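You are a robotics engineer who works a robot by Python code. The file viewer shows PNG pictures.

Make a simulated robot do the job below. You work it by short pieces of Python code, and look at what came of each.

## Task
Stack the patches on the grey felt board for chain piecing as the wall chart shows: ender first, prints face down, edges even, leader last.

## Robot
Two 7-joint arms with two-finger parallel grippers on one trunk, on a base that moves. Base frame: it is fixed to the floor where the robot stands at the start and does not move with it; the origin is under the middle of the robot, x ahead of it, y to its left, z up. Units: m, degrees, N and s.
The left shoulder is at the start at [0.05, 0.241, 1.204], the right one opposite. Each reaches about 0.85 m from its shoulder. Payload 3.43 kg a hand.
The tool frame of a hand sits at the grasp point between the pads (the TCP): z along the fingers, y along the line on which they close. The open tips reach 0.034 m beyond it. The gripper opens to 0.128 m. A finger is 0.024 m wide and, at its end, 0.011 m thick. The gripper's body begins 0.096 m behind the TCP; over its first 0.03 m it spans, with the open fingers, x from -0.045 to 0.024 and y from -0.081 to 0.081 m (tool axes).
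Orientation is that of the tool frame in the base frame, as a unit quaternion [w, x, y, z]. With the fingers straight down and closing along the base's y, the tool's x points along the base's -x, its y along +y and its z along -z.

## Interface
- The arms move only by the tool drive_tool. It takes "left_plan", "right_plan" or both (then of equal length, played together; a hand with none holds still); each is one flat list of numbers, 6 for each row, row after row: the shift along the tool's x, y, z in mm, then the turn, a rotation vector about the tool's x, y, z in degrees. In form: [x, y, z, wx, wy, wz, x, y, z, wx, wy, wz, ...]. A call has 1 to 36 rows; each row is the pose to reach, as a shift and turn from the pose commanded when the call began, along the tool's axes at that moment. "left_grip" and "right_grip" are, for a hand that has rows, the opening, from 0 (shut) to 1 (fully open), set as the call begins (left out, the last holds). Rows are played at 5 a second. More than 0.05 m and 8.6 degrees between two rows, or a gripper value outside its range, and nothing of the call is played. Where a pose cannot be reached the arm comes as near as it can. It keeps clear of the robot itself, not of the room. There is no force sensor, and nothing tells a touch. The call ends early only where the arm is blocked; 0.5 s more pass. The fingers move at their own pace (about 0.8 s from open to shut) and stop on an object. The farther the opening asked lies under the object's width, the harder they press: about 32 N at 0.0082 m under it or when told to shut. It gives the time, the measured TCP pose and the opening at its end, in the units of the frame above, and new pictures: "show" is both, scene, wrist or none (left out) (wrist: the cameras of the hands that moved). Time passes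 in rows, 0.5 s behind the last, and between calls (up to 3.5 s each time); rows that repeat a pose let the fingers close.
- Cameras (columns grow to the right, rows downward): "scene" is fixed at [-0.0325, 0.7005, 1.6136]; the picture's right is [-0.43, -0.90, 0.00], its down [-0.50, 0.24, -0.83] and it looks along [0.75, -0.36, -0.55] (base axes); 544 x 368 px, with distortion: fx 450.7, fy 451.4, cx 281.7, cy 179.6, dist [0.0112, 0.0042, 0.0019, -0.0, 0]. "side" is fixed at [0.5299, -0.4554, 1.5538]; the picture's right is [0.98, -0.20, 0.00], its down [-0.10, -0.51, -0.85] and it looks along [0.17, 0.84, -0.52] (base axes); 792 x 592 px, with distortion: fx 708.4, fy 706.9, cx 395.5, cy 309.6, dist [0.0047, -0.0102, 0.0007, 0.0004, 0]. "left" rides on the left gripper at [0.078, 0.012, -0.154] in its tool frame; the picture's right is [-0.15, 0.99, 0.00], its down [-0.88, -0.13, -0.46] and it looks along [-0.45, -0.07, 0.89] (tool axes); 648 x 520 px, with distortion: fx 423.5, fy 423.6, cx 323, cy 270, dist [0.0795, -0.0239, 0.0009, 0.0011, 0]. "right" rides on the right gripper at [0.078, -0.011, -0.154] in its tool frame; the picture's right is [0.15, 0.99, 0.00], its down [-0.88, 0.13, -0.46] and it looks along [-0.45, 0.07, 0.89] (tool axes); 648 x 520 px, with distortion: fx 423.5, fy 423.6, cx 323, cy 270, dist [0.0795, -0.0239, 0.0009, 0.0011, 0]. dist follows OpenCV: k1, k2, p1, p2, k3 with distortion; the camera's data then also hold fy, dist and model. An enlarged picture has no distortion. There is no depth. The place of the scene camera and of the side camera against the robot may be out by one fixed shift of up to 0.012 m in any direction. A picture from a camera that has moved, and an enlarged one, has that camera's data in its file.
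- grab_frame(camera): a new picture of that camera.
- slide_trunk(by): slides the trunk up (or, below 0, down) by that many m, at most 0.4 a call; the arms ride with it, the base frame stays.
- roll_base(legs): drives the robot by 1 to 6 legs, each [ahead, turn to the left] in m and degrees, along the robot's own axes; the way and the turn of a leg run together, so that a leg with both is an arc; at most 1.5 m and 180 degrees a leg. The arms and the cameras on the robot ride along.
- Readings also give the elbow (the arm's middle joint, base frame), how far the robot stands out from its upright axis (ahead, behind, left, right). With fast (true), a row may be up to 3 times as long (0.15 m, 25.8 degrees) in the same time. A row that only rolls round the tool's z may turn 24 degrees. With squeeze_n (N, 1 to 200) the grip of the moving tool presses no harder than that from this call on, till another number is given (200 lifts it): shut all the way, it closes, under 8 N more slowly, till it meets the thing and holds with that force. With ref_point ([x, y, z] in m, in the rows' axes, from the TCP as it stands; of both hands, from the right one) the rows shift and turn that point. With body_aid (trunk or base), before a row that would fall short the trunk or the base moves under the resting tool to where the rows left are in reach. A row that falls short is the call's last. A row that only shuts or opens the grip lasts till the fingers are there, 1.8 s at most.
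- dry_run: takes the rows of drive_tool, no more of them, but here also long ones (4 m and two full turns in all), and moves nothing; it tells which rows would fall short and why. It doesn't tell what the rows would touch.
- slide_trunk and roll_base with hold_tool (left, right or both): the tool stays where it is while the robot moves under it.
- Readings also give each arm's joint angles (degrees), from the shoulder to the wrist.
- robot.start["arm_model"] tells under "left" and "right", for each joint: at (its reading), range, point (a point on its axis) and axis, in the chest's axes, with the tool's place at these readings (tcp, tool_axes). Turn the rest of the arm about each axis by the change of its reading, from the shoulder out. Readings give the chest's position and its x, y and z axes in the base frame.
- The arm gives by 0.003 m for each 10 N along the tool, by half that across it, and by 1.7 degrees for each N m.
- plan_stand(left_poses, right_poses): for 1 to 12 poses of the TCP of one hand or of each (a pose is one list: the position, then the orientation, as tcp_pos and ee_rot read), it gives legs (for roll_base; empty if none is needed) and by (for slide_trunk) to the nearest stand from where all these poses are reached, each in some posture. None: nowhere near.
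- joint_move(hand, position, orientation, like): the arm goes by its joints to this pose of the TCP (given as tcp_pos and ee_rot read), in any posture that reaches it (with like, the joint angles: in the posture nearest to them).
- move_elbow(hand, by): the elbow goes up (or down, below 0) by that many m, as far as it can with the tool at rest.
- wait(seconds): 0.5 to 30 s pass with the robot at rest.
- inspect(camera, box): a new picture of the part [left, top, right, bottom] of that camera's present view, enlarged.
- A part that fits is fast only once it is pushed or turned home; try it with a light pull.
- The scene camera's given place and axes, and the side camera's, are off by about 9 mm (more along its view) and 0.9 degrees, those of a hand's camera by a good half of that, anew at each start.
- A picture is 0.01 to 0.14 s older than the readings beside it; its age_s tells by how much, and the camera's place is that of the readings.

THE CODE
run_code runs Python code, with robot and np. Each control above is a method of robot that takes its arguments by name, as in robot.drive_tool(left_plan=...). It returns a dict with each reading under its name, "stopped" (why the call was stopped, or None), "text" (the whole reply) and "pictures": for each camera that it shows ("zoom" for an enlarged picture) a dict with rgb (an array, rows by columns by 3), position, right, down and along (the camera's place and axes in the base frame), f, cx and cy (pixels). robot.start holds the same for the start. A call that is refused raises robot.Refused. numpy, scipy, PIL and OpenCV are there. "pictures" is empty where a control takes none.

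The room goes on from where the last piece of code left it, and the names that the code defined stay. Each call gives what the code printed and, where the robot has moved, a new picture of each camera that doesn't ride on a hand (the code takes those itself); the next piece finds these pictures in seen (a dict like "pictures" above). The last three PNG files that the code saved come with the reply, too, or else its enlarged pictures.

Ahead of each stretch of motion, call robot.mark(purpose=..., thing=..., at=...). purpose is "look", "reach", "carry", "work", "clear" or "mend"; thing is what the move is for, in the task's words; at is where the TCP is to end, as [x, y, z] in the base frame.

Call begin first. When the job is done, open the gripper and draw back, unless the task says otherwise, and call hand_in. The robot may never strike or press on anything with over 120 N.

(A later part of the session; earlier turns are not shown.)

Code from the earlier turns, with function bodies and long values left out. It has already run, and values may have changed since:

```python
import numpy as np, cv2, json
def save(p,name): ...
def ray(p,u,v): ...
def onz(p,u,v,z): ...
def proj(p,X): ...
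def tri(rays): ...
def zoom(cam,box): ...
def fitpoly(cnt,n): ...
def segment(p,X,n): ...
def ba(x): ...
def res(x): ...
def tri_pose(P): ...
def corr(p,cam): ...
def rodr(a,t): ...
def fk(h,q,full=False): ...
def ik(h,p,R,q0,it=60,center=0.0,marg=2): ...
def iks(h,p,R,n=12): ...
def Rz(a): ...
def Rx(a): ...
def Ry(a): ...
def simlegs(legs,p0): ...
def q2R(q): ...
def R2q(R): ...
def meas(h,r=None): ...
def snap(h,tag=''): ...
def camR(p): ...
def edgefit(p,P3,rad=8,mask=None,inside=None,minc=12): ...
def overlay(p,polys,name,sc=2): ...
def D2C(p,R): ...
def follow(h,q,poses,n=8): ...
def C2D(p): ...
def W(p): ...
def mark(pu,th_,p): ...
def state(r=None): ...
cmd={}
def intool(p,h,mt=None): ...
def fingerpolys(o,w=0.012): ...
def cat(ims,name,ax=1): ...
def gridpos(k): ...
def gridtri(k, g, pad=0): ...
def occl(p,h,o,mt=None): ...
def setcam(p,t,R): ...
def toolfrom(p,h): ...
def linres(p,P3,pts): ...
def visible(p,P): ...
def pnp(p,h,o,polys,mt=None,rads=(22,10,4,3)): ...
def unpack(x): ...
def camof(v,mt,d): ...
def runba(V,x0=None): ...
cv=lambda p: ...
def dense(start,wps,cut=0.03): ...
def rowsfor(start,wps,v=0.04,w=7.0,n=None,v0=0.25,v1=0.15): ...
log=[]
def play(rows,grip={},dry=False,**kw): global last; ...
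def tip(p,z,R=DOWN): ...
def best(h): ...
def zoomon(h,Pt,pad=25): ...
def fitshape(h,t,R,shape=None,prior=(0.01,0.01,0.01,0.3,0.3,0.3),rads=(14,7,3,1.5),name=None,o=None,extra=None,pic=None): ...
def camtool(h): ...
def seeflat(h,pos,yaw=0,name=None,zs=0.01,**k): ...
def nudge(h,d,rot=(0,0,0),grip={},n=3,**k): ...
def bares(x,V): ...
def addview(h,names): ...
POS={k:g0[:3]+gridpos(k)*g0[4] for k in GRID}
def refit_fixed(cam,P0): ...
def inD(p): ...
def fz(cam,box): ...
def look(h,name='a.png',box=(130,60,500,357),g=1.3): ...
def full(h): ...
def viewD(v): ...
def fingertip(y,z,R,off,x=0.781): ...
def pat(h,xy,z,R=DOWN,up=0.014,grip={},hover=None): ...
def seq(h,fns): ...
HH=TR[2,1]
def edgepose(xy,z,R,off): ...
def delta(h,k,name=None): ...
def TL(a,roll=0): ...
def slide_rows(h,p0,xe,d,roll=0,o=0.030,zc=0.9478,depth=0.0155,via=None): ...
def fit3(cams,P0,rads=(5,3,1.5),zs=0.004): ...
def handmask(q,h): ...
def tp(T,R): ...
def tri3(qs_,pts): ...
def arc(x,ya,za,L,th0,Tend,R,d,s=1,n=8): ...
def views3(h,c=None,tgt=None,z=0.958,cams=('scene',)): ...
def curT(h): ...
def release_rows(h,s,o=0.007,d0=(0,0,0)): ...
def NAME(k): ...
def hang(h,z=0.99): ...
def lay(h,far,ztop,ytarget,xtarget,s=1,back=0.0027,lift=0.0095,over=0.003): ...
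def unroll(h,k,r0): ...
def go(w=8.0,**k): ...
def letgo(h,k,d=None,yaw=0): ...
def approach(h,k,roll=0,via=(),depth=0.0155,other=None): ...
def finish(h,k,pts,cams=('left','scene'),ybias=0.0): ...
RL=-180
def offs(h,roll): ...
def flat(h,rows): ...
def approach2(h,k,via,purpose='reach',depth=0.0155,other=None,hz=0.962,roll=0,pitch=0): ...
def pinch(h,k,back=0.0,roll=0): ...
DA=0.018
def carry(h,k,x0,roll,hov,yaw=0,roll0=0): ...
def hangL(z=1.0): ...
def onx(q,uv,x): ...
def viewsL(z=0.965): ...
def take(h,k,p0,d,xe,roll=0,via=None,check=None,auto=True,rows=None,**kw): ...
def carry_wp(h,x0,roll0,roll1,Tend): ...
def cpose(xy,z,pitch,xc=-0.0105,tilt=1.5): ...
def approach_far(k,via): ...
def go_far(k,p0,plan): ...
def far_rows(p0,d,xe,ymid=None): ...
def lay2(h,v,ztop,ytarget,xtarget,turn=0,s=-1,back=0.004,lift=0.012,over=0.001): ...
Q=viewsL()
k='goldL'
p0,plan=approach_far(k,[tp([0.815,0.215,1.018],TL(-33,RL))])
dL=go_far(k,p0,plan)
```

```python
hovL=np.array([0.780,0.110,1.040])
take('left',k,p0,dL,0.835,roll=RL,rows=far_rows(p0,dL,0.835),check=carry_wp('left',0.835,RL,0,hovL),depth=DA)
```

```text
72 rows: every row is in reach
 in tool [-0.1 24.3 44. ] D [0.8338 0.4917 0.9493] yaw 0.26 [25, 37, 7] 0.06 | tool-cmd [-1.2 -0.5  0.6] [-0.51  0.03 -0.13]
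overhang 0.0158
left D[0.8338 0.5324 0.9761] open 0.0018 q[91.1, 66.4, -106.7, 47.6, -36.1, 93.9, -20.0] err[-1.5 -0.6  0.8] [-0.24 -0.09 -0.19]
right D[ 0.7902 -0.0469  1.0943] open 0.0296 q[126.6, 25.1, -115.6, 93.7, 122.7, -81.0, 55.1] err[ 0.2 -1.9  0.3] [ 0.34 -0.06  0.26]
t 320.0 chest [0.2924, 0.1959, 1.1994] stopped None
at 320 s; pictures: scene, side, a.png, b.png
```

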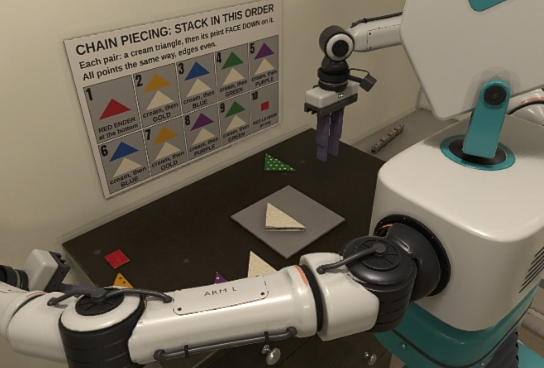

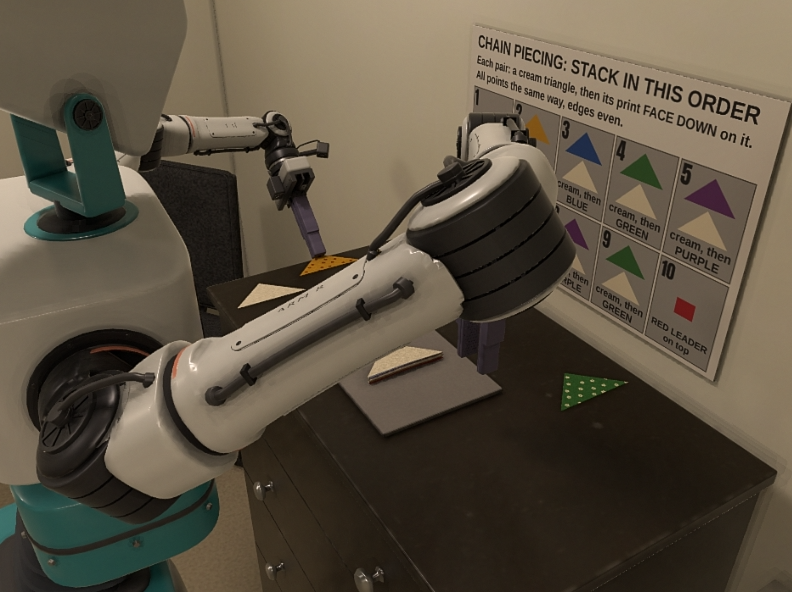

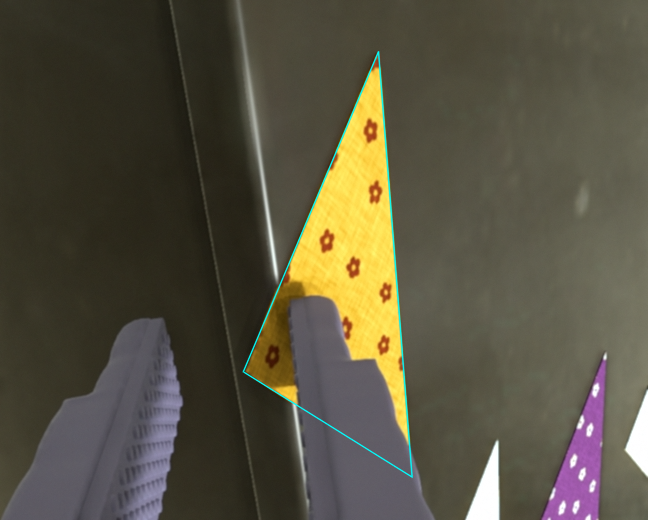

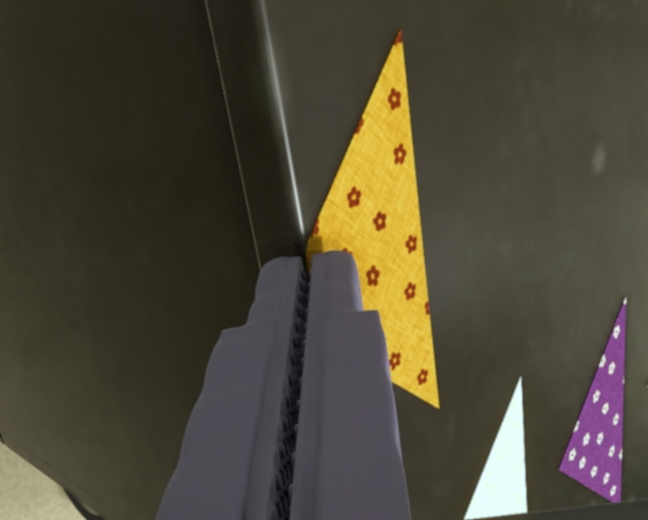

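```python
carry('left',k,0.835,0,hovL,roll0=RL); Q=hangL()
```

```text
29 rows: every row is in reach
left D[0.7791 0.1324 1.0664] open 0.0019 q[89.6, 53.0, -83.3, 110.9, -63.9, 57.1, -124.8] err[-0.9 -1.6  2.4] [-0.09  0.17  0.2 ]
right D[ 0.7903 -0.0467  1.0942] open 0.0296 q[126.7, 25.1, -115.5, 93.6, 122.8, -81.2, 55.1] err[ 0.3 -1.7  0.2] [ 0.34 -0.06  0.26]
t 326.2 chest [0.2914, 0.196, 1.1993] stopped None
T [0.7807 0.1084 1.0413] cmdT [0.78 0.11 1.04]
at 328 s; pictures: scene, side, a.png, b.png, c.png
```

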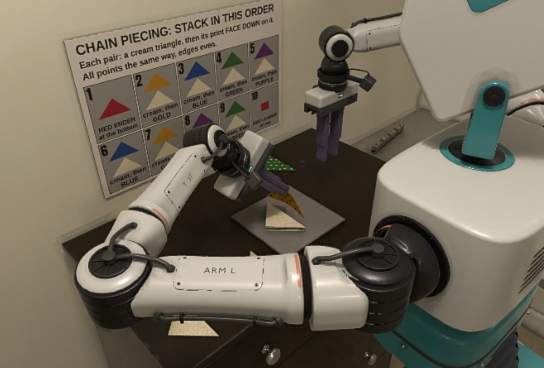

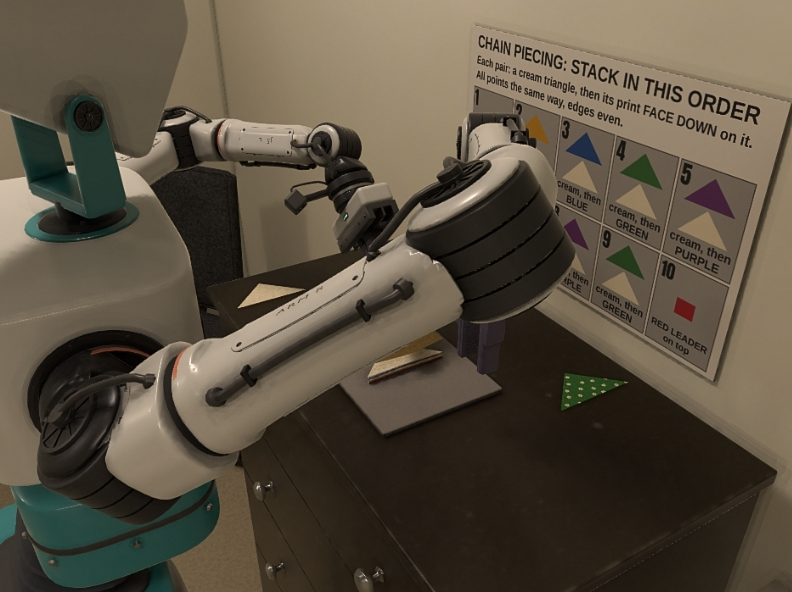

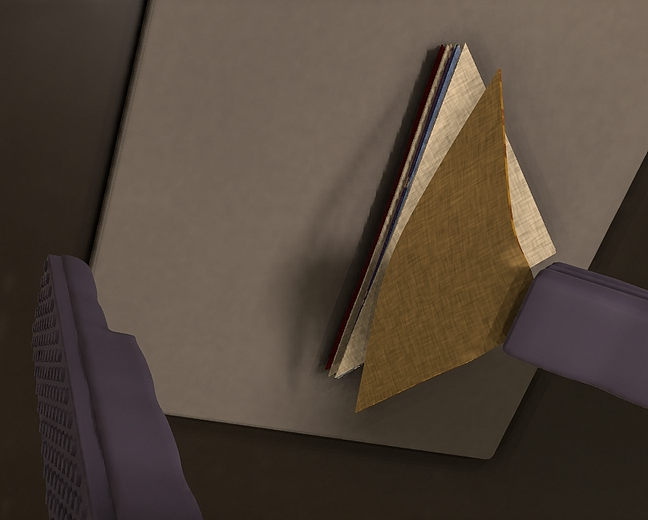

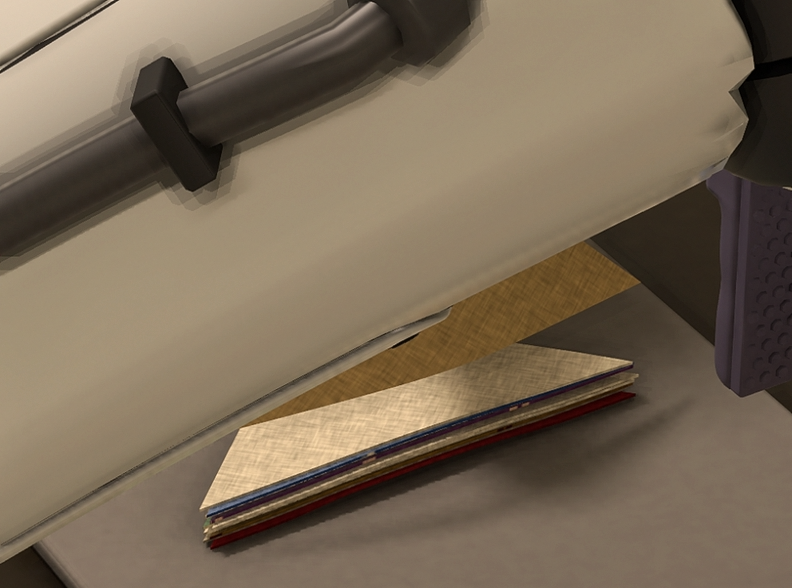

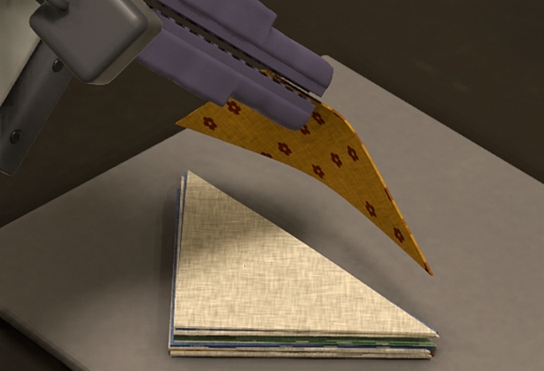

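```python
PH=tri3([Q['right'],Q['side'],Q['scene']],[[(500,68),None,(433,276)],[(356,412),(641,282),(175,124)]])
print(PH.mean(0)-curT('left'), np.linalg.norm(PH[0]-PH[1]))
```

```text
[0.7226 0.1008 0.9893] [1.9 1.9]
[0.8463 0.102  0.9877] [1.7 1.5 1.1]
[ 0.00448478 -0.00858633 -0.05151699] 0.12370628553160923
at 328 s; pictures: none, as the robot has not moved
```

```python
lay('left',(PH[0]+PH[1])/2,0.968,0.101,0.7815,s=-1,back=0.004,lift=0.012,over=0.001); Q=viewsL()
```

```text
L 0.0522 th 80.5 dx 0.0045
left D[0.7772 0.1712 1.0043] open 0.0019 q[80.6, 59.4, -84.7, 111.6, -65.3, 53.6, -135.1] err[ 0.2 -2.1  0.3] [-0.1   0.07  0.24]
right D[ 0.7904 -0.0466  1.0942] open 0.0296 q[126.3, 25.2, -115.8, 94.0, 122.5, -80.6, 55.3] err[ 0.4 -1.6  0.2] [ 0.34 -0.06  0.26]
t 329.8 chest [0.2915, 0.1954, 1.203] stopped None
at 330 s; pictures: scene, side, a.png, b.png, c.png
```

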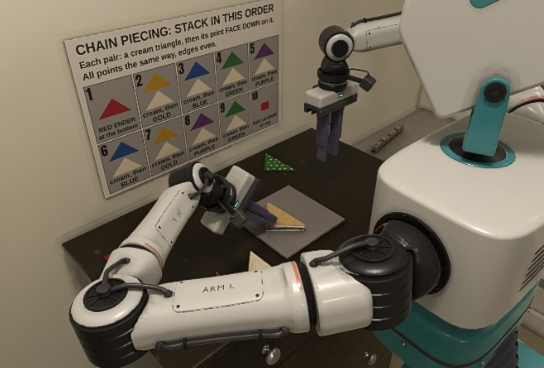

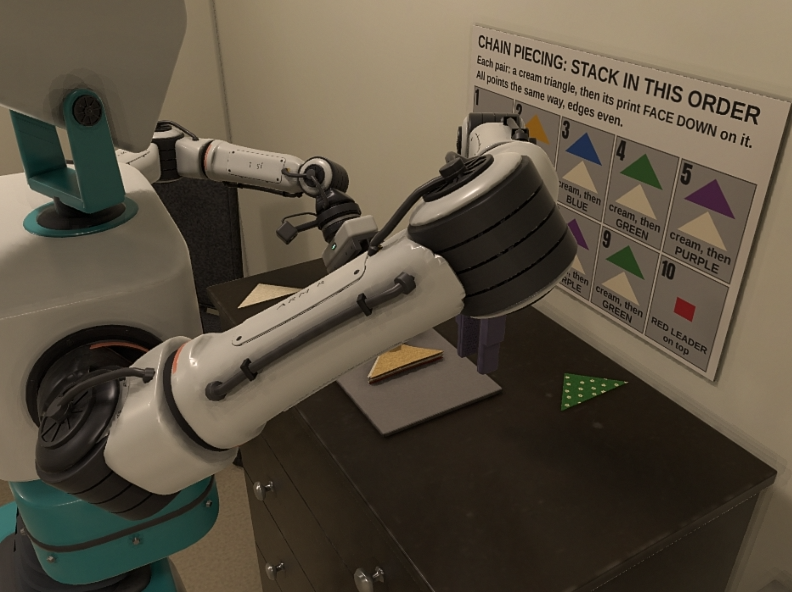

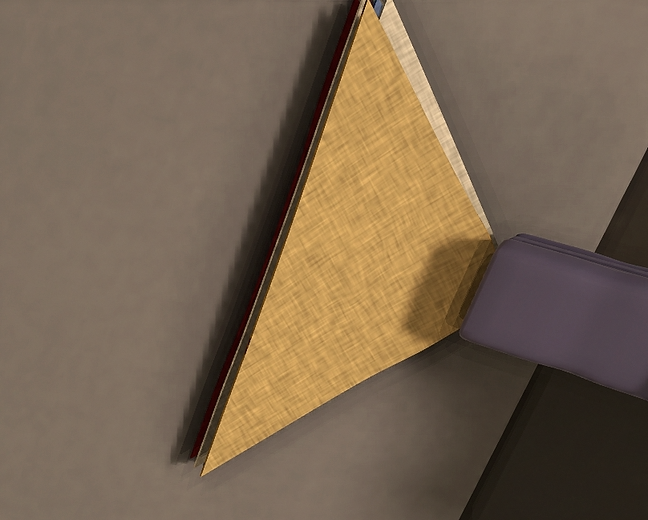

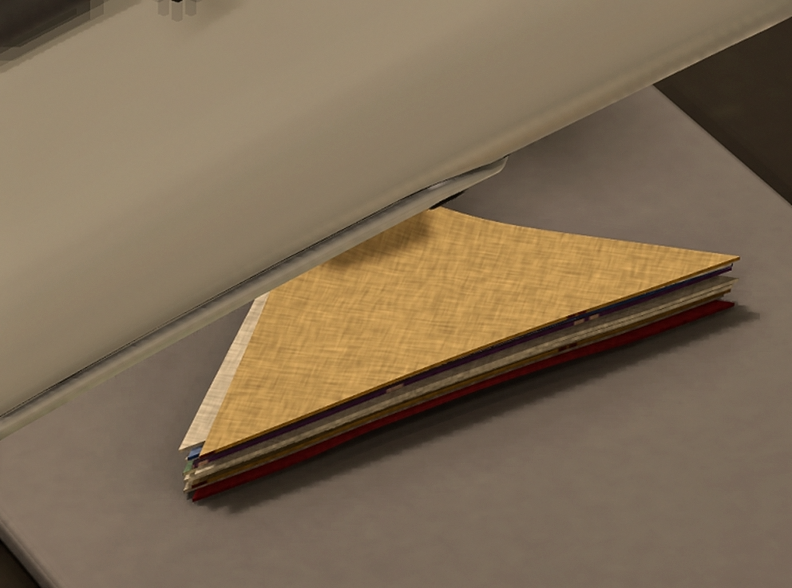

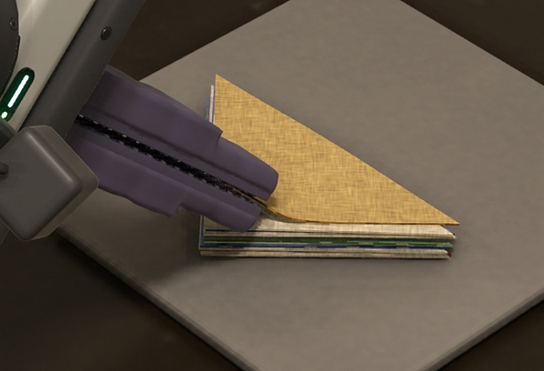

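```python
P=tri3([Q['right'],Q['side'],Q['scene']],[[None,(201,454),(460,224)],[(202,476),(739,258),(216,74)]])
```

```text
[0.7191 0.0966 0.9688] [0.5 0.5]
[0.8442 0.0988 0.9685] [1.3 0.9 0.5]
at 330 s; pictures: none, as the robot has not moved
```

```python
nudge('left',[-0.0002,0.0033,0],(0,0,-0.6),n=2); Q=viewsL()
```

```text
at 330 s; pictures: scene, side, a.png, b.png, c.png
```

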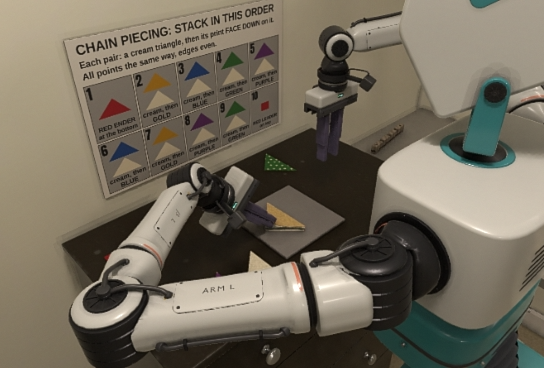

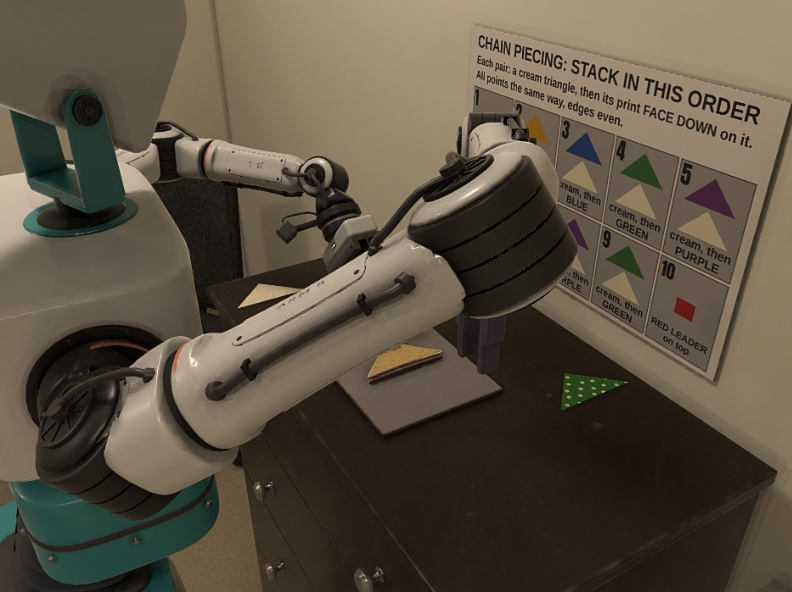

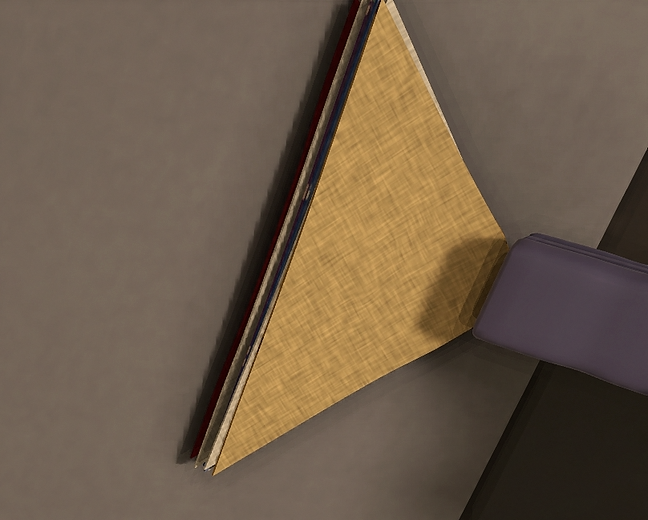

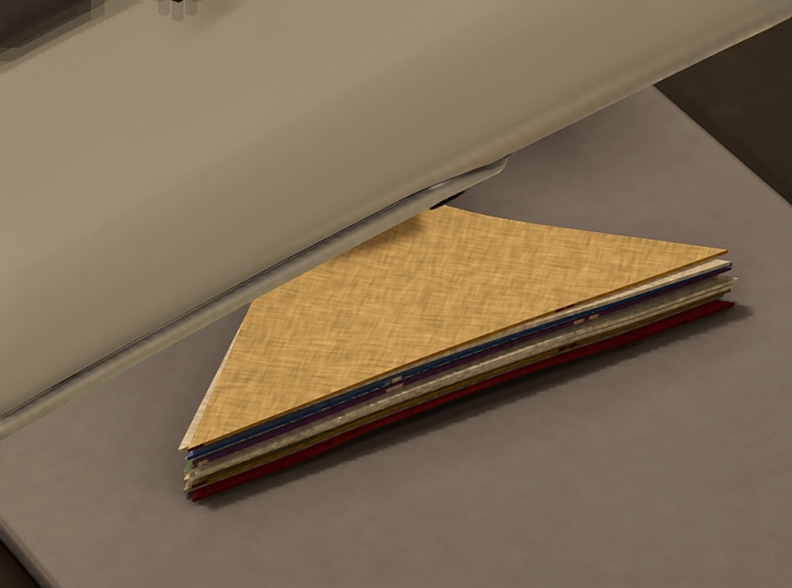

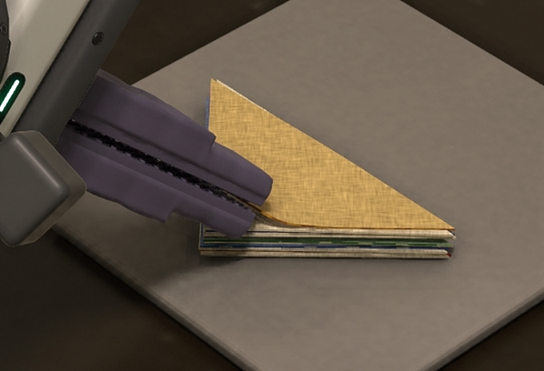

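```python
P=tri3([Q['right'],Q['side'],Q['scene']],[[None,(189,447),(454,229)],[(213,475),(728,250),(211,78)]])
letgo('left',k); Q=viewsL(); print(curT('left'))
```

```text
[0.7186 0.1001 0.9686] [0.3 0.3]
[0.8435 0.1019 0.9686] [1.2 0.9 0.5]
left D[0.777  0.2022 1.0224] open 0.0076 q[81.2, 63.5, -82.1, 111.0, -61.1, 58.6, -139.3] err[-0.   0.6  0.4] [-0.03  0.22  0.02]
right D[ 0.7903 -0.0467  1.0942] open 0.0296 q[126.3, 25.2, -115.8, 94.0, 122.5, -80.6, 55.3] err[ 0.3 -1.7  0.2] [0.25 0.07 0.26]
t 332.3 chest [0.2914, 0.1954, 1.203] stopped None
[0.77681522 0.17755551 0.99794425]
at 332 s; pictures: scene, side, a.png, b.png, c.png
```

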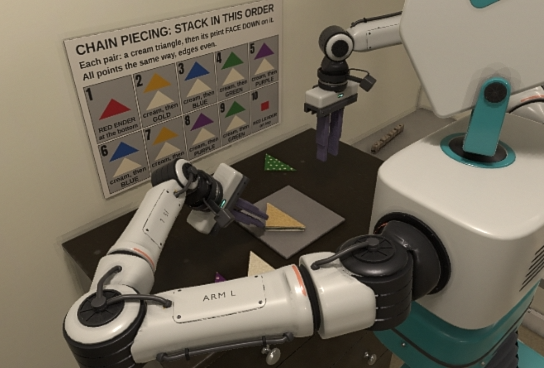

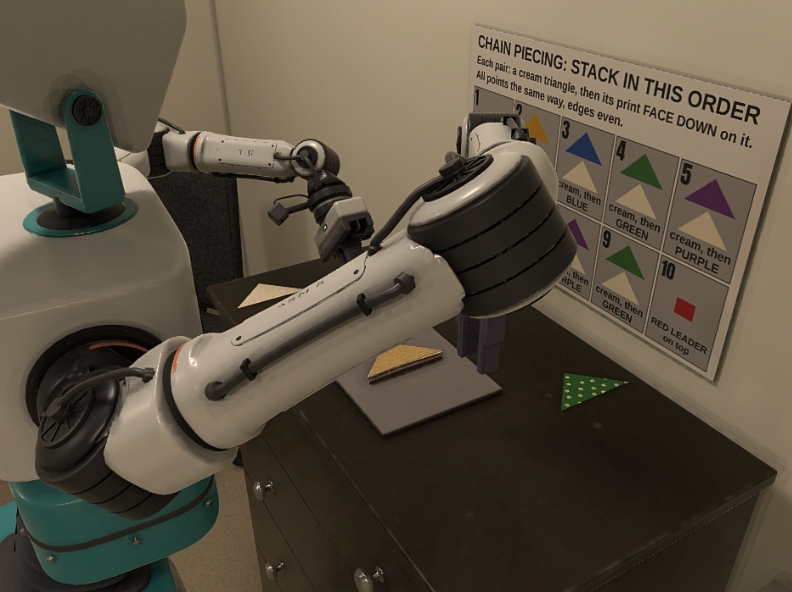

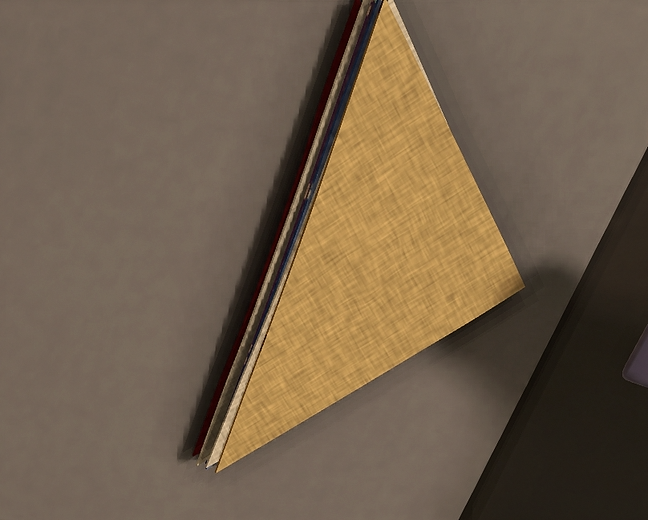

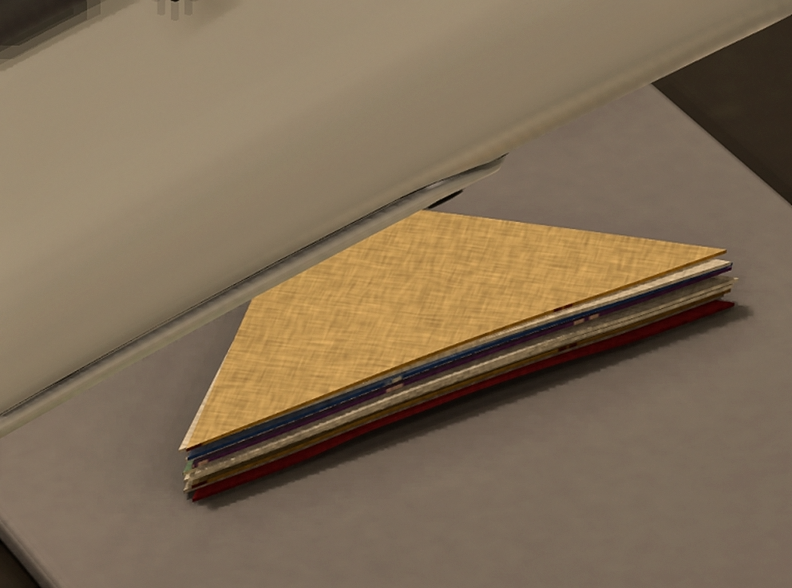

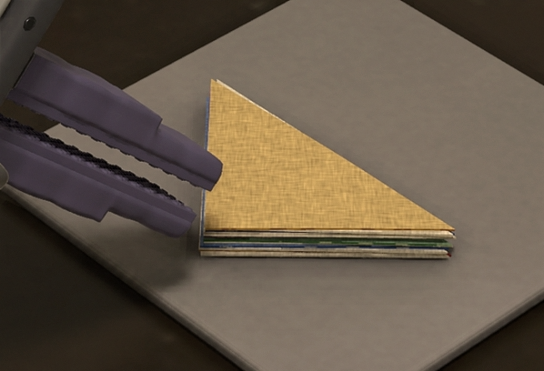

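```python
k='c3'
a=curT('left')+[0,0.02,0.025]; b=np.array([0.71,0.42,1.02])
via=[tp(a,TL(-38,-9))]+[tp(a+(b-a)*f,TL(-38*(1-f)**2,-9-160*f)) for f in(0.33,0.66,1.0)]
p0=np.array([POS[k][0],POS[k][1]+HH-DA]); off=offs('left',RL); R=TL(1.5,RL)
hovL=np.array([0.780,0.110,1.041])
r1=rowsfor(cmd['left'],via+[edgepose(p0,0.985,R,off),edgepose(p0,0.962,R,off)],0.04,8.0)
play({'left':r1},dry=True)
sv=cmd['left']; 
for xe in (0.70,0.73):
    cmd['left']=r1[-1][:2]
    A,Cq=slide_rows('left',p0,xe,np.array([0,0.001,0.0007]),RL,depth=DA)
    r3=rowsfor(Cq[-1],carry_wp('left',xe,RL,RL,hovL))
    cmd['left']=sv
    play({'left':r1+A+Cq+r3},dry=True)
```

```text
27 rows: every row is in reach
66 rows: every row is in reach
67 rows: every row is in reach
at 332 s; pictures: scene, side
```

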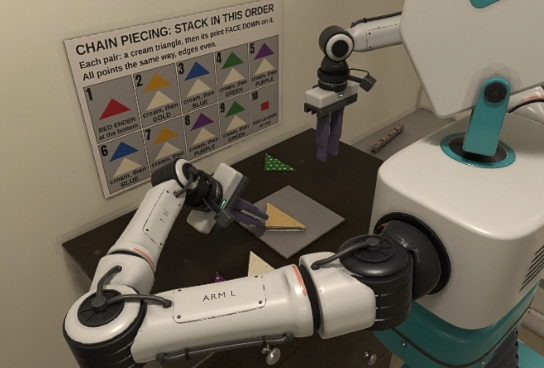

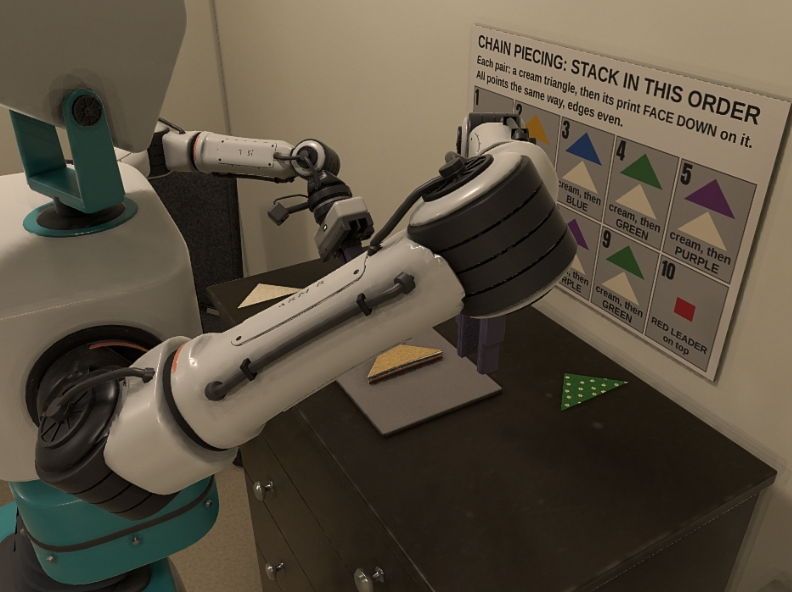

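```python
look('side','a.png',[100,120,340,420],g=1.8)
print([k_ for k_ in log[-1][1].keys()])
E=np.array([l[1]['left']['elbow'] if 'left' in l[1] and isinstance(l[1]['left'],dict) else l[1].get('left_elbow',[np.nan]*3) for l in log],float)
i=np.nanargmax(E[:,1]); print(E[i], np.nanmin(E[:,2]))
```

```text
['stopped', 'text', 't', 'left_tcp_pos', 'left_ee_rot', 'left_opening', 'left_joint angles', 'left_elbow', 'right_tcp_pos', 'right_ee_rot', 'right_opening', 'right_joint angles', 'right_elbow', "left joints allow a turn about the tool's z of", 'trunk travel left (down, up)', 'robot x, y, heading', 'stands out', 'chest position', 'chest axes', 'pictures']
[0.3264 0.7483 1.1909] 1.1656
at 332 s; pictures: a.png
```

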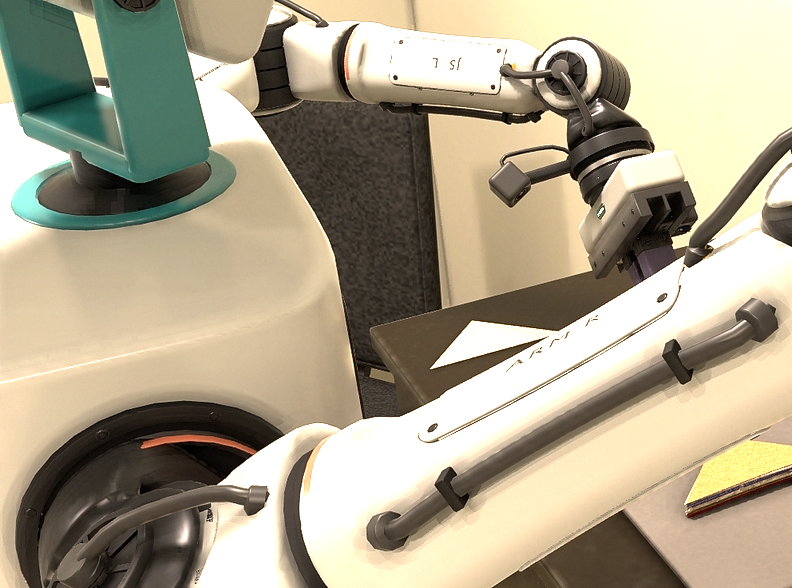

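```python
p0,dL=approach2('left',k,via,depth=DA,roll=RL); print(dL)
```

```text
27 rows: every row is in reach
left D[0.6955 0.4627 0.9974] open 0.0303 q[104.8, 87.0, -98.9, 123.5, -87.0, 95.6, 39.5] err[-2.2 -1.6  1. ] [-0.18  0.24  0.02]
right D[ 0.7903 -0.0467  1.0942] open 0.0296 q[126.5, 25.2, -115.7, 93.8, 122.6, -80.8, 55.2] err[ 0.3 -1.7  0.2] [ 0.34 -0.06  0.26]
t 338.1 chest [0.291, 0.197, 1.2006] stopped None
 in tool [ 1.5 26.2 46.1] D [0.6961 0.439  0.949 ] yaw 0.06 [31, 40, 9] 0.03 | tool-cmd [-2.8 -0.3 -0.6] [0.02 0.21 0.02]
 cmd = real + [1.5 2.2 1.4]
[0.00145992 0.00224422 0.0003    ]
at 338 s; pictures: scene, side, a.png
```

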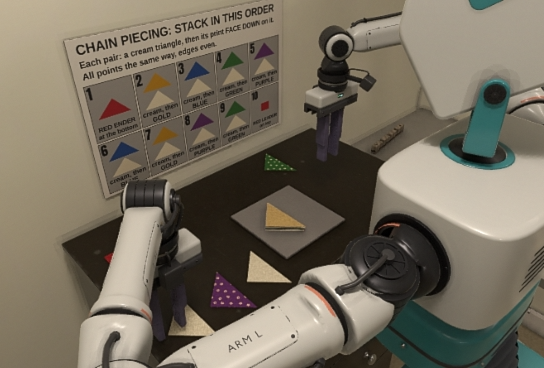

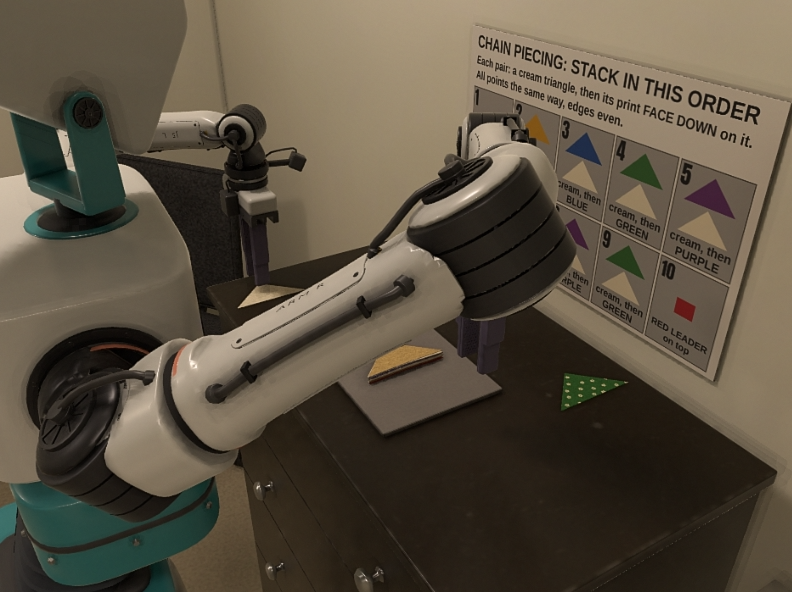

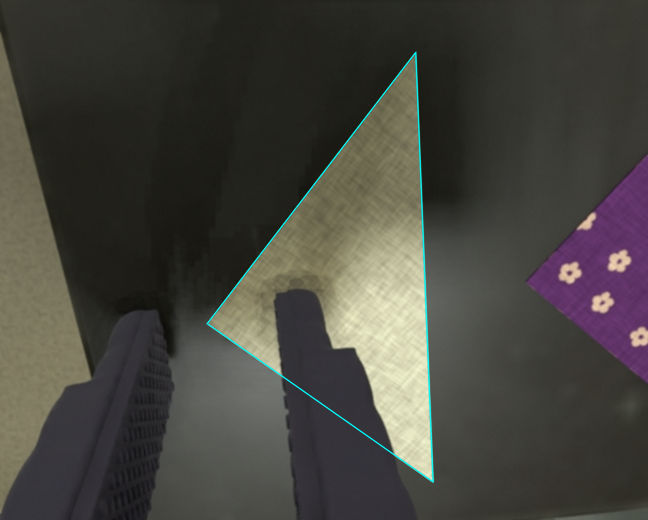

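```python
dL[2]=0.0007; xe=0.70
take('left',k,p0,dL,xe,roll=RL,check=carry_wp('left',xe,RL,RL,hovL),depth=DA)
```

```text
39 rows: every row is in reach
 in tool [-0.4 24.1 43.3] D [0.6999 0.4924 0.9495] yaw 0.17 [25, 36, 7] 0.05 | tool-cmd [-1.2 -0.7  0.1] [-0.65  0.21  0.16]
overhang 0.0165
left D[0.7011 0.5317 0.9771] open 0.0021 q[95.7, 94.9, -105.3, 83.3, -44.6, 89.5, -12.6] err[-0.4 -1.5  1.6] [-0.54  0.27 -0.07]
right D[ 0.7901 -0.0469  1.0942] open 0.0296 q[126.8, 25.1, -115.5, 93.5, 122.9, -81.3, 55.0] err[ 0.1 -1.9  0.2] [ 0.34 -0.06  0.26]
t 346.3 chest [0.2896, 0.1962, 1.1977] stopped None
at 346 s; pictures: scene, side, a.png, b.png
```

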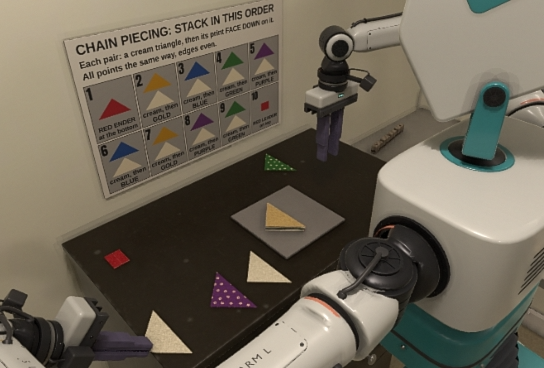

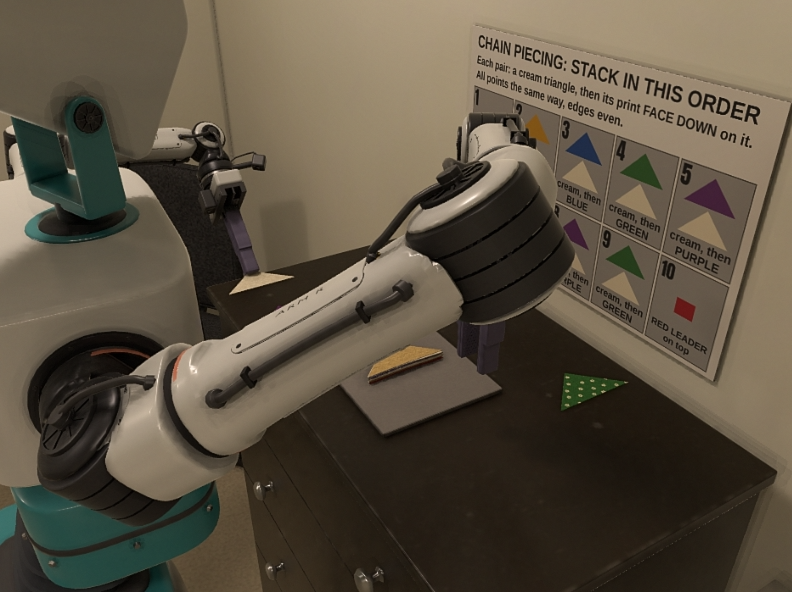

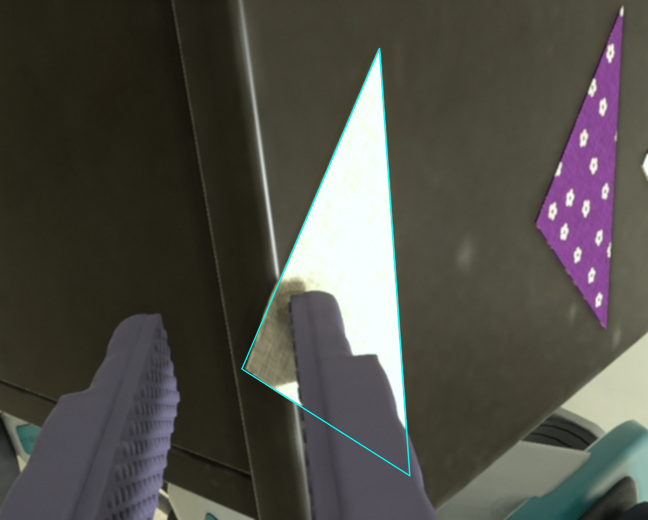

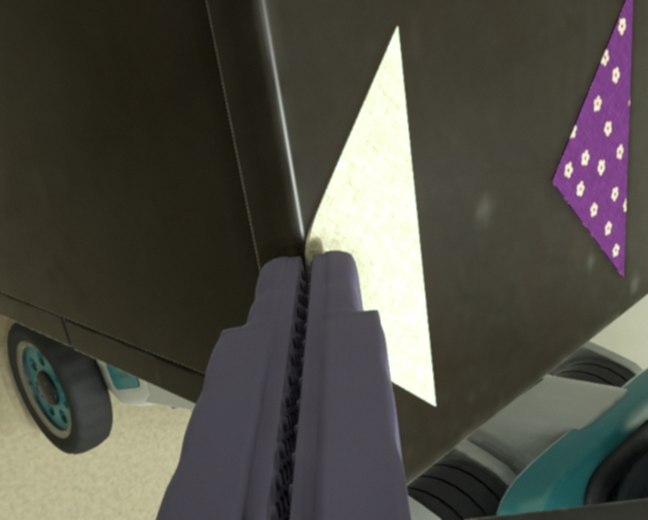

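```python
carry('left',k,xe,RL,hovL,roll0=RL); Q=hangL()
```

```text
15 rows: every row is in reach
left D[0.7788 0.1334 1.0658] open 0.0017 q[102.0, 52.8, -98.2, 110.3, -55.3, 51.3, 50.1] err[-1.2 -0.6  0.8] [-0.04  0.44 -0.04]
right D[ 0.7903 -0.0466  1.0942] open 0.0296 q[126.9, 25.1, -115.4, 93.4, 123.0, -81.5, 55.0] err[ 0.3 -1.6  0.2] [0.25 0.07 0.26]
t 349.6 chest [0.2911, 0.1958, 1.1967] stopped None
T [0.7796 0.1105 1.0396] cmdT [0.78  0.11  1.041]
at 351 s; pictures: scene, side, a.png, b.png, c.png
```

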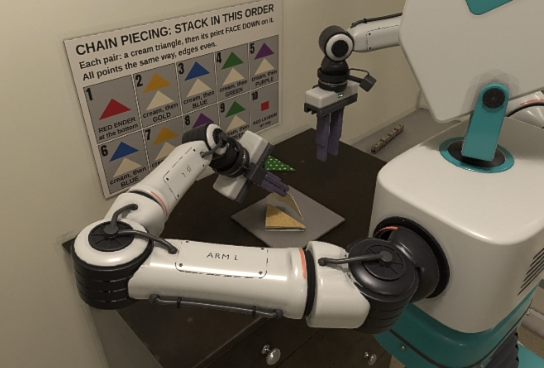

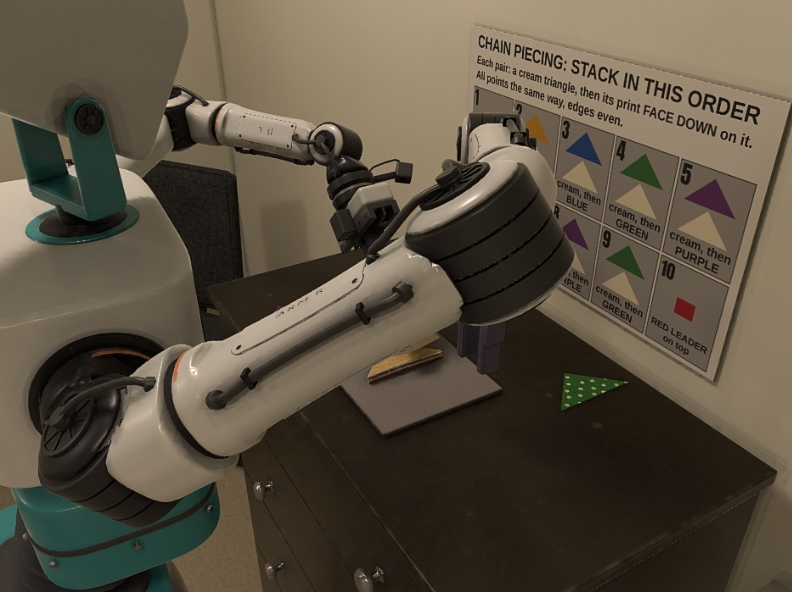

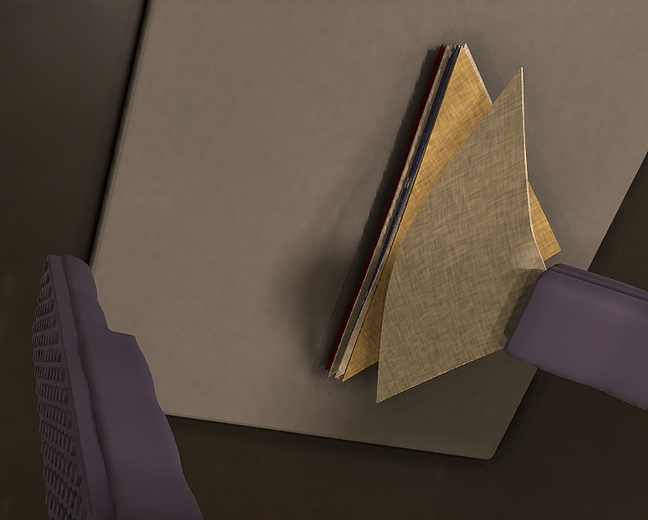

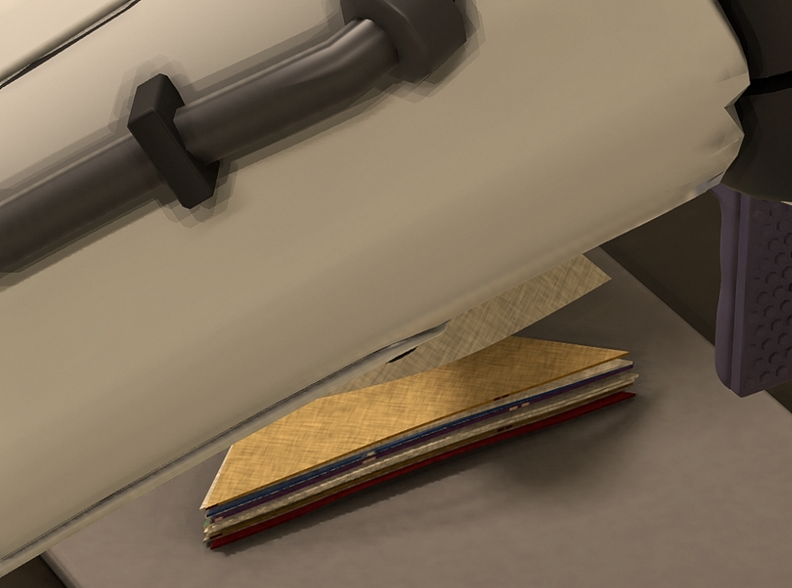

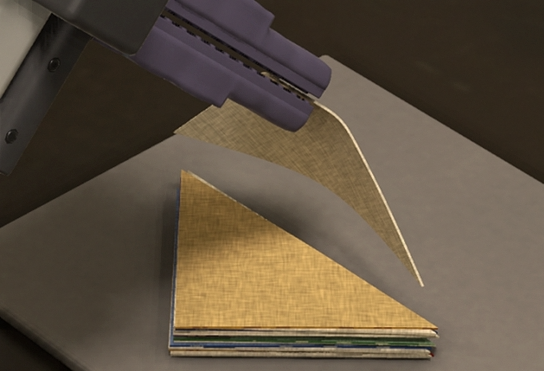

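```python
PH=tri3([Q['right'],Q['side'],Q['scene']],[[(522,67),None,(422,287)],[(377,403),(611,279),(173,133)]])
print(PH.mean(0)-curT('left'), np.linalg.norm(PH[0]-PH[1]))
```

```text
[0.7213 0.1074 0.9891] [1.8 1.8]
[0.8411 0.1075 0.9883] [1.5 1.3 0.4]
[ 0.0011975  -0.00257712 -0.05229463] 0.11973224077516383
at 351 s; pictures: none, as the robot has not moved
```

```python
lay('left',(PH[0]+PH[1])/2,0.969,0.101,0.781,s=-1,back=0.004,lift=0.012,over=0.001); Q=viewsL()
```

```text
L 0.0524 th 87.2 dx 0.0012
left D[0.7798 0.1726 1.0053] open 0.0017 q[93.8, 58.7, -100.3, 110.6, -57.2, 48.7, 40.2] err[ 0.  -0.8  0.3] [-0.04  0.44 -0.04]
right D[ 0.7903 -0.0467  1.0943] open 0.0296 q[126.5, 25.2, -115.7, 93.8, 122.6, -80.8, 55.2] err[ 0.3 -1.7  0.3] [ 0.34 -0.06  0.26]
t 353.0 chest [0.2918, 0.1955, 1.2014] stopped None
at 353 s; pictures: scene, side, a.png, b.png, c.png
```

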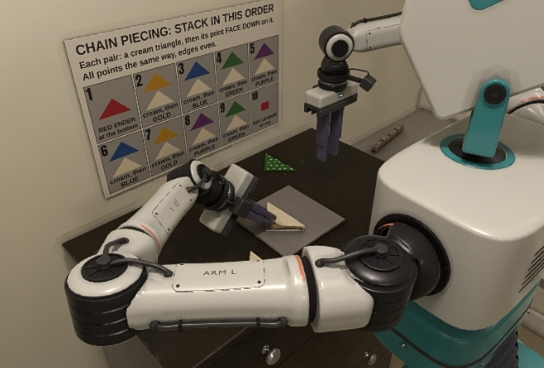

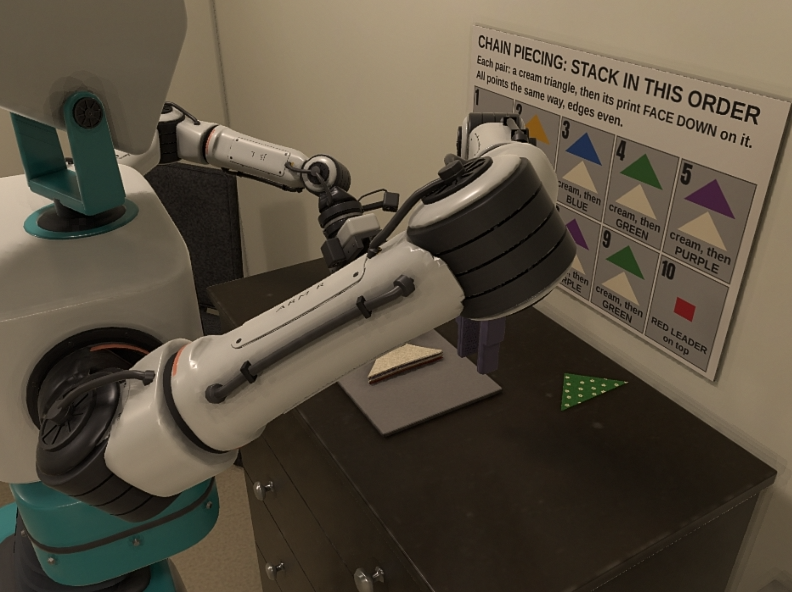

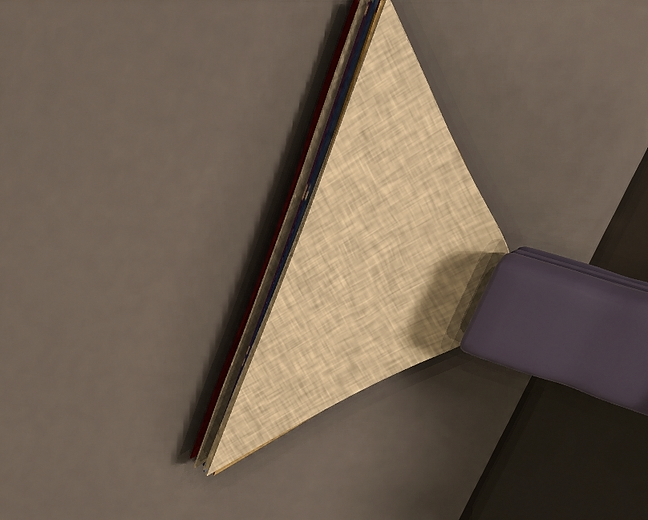

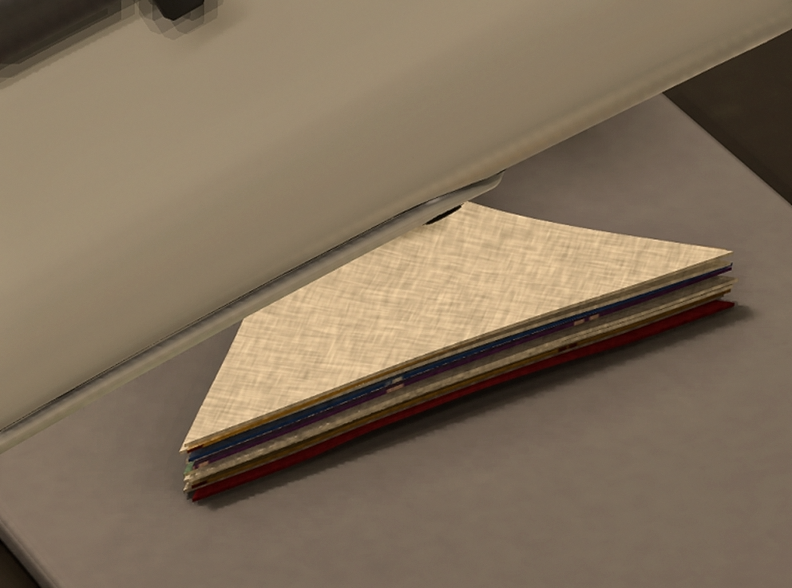

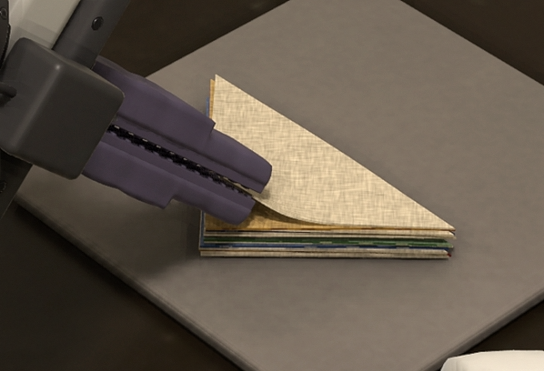

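```python
P=tri3([Q['right'],Q['side'],Q['scene']],[[None,(185,445),(455,229)],[(208,475),(732,252),(215,74)]])
m=P.mean(0)
if abs(m[0]-0.781)<0.0015 and abs(m[1]-0.1008)<0.0015:
    letgo('left',k); Q=viewsL(); print(curT('left'))
```

```text
[0.7179 0.1003 0.9692] [0.3 0.3]
[0.8433 0.1    0.9695] [1.3 1.  0.4]
left D[0.7811 0.1977 1.024 ] open 0.0074 q[95.1, 62.7, -98.4, 110.6, -54.8, 53.2, 38.0] err[ 1.3 -0.7  1. ] [-0.05  0.38  0.11]
right D[ 0.7903 -0.0466  1.0942] open 0.0296 q[126.5, 25.2, -115.7, 93.8, 122.6, -80.8, 55.2] err[ 0.3 -1.6  0.2] [ 0.34 -0.06  0.26]
t 354.7 chest [0.2918, 0.1956, 1.2014] stopped None
[0.7798025  0.17438597 0.99894425]
at 355 s; pictures: scene, side, a.png, b.png, c.png
```

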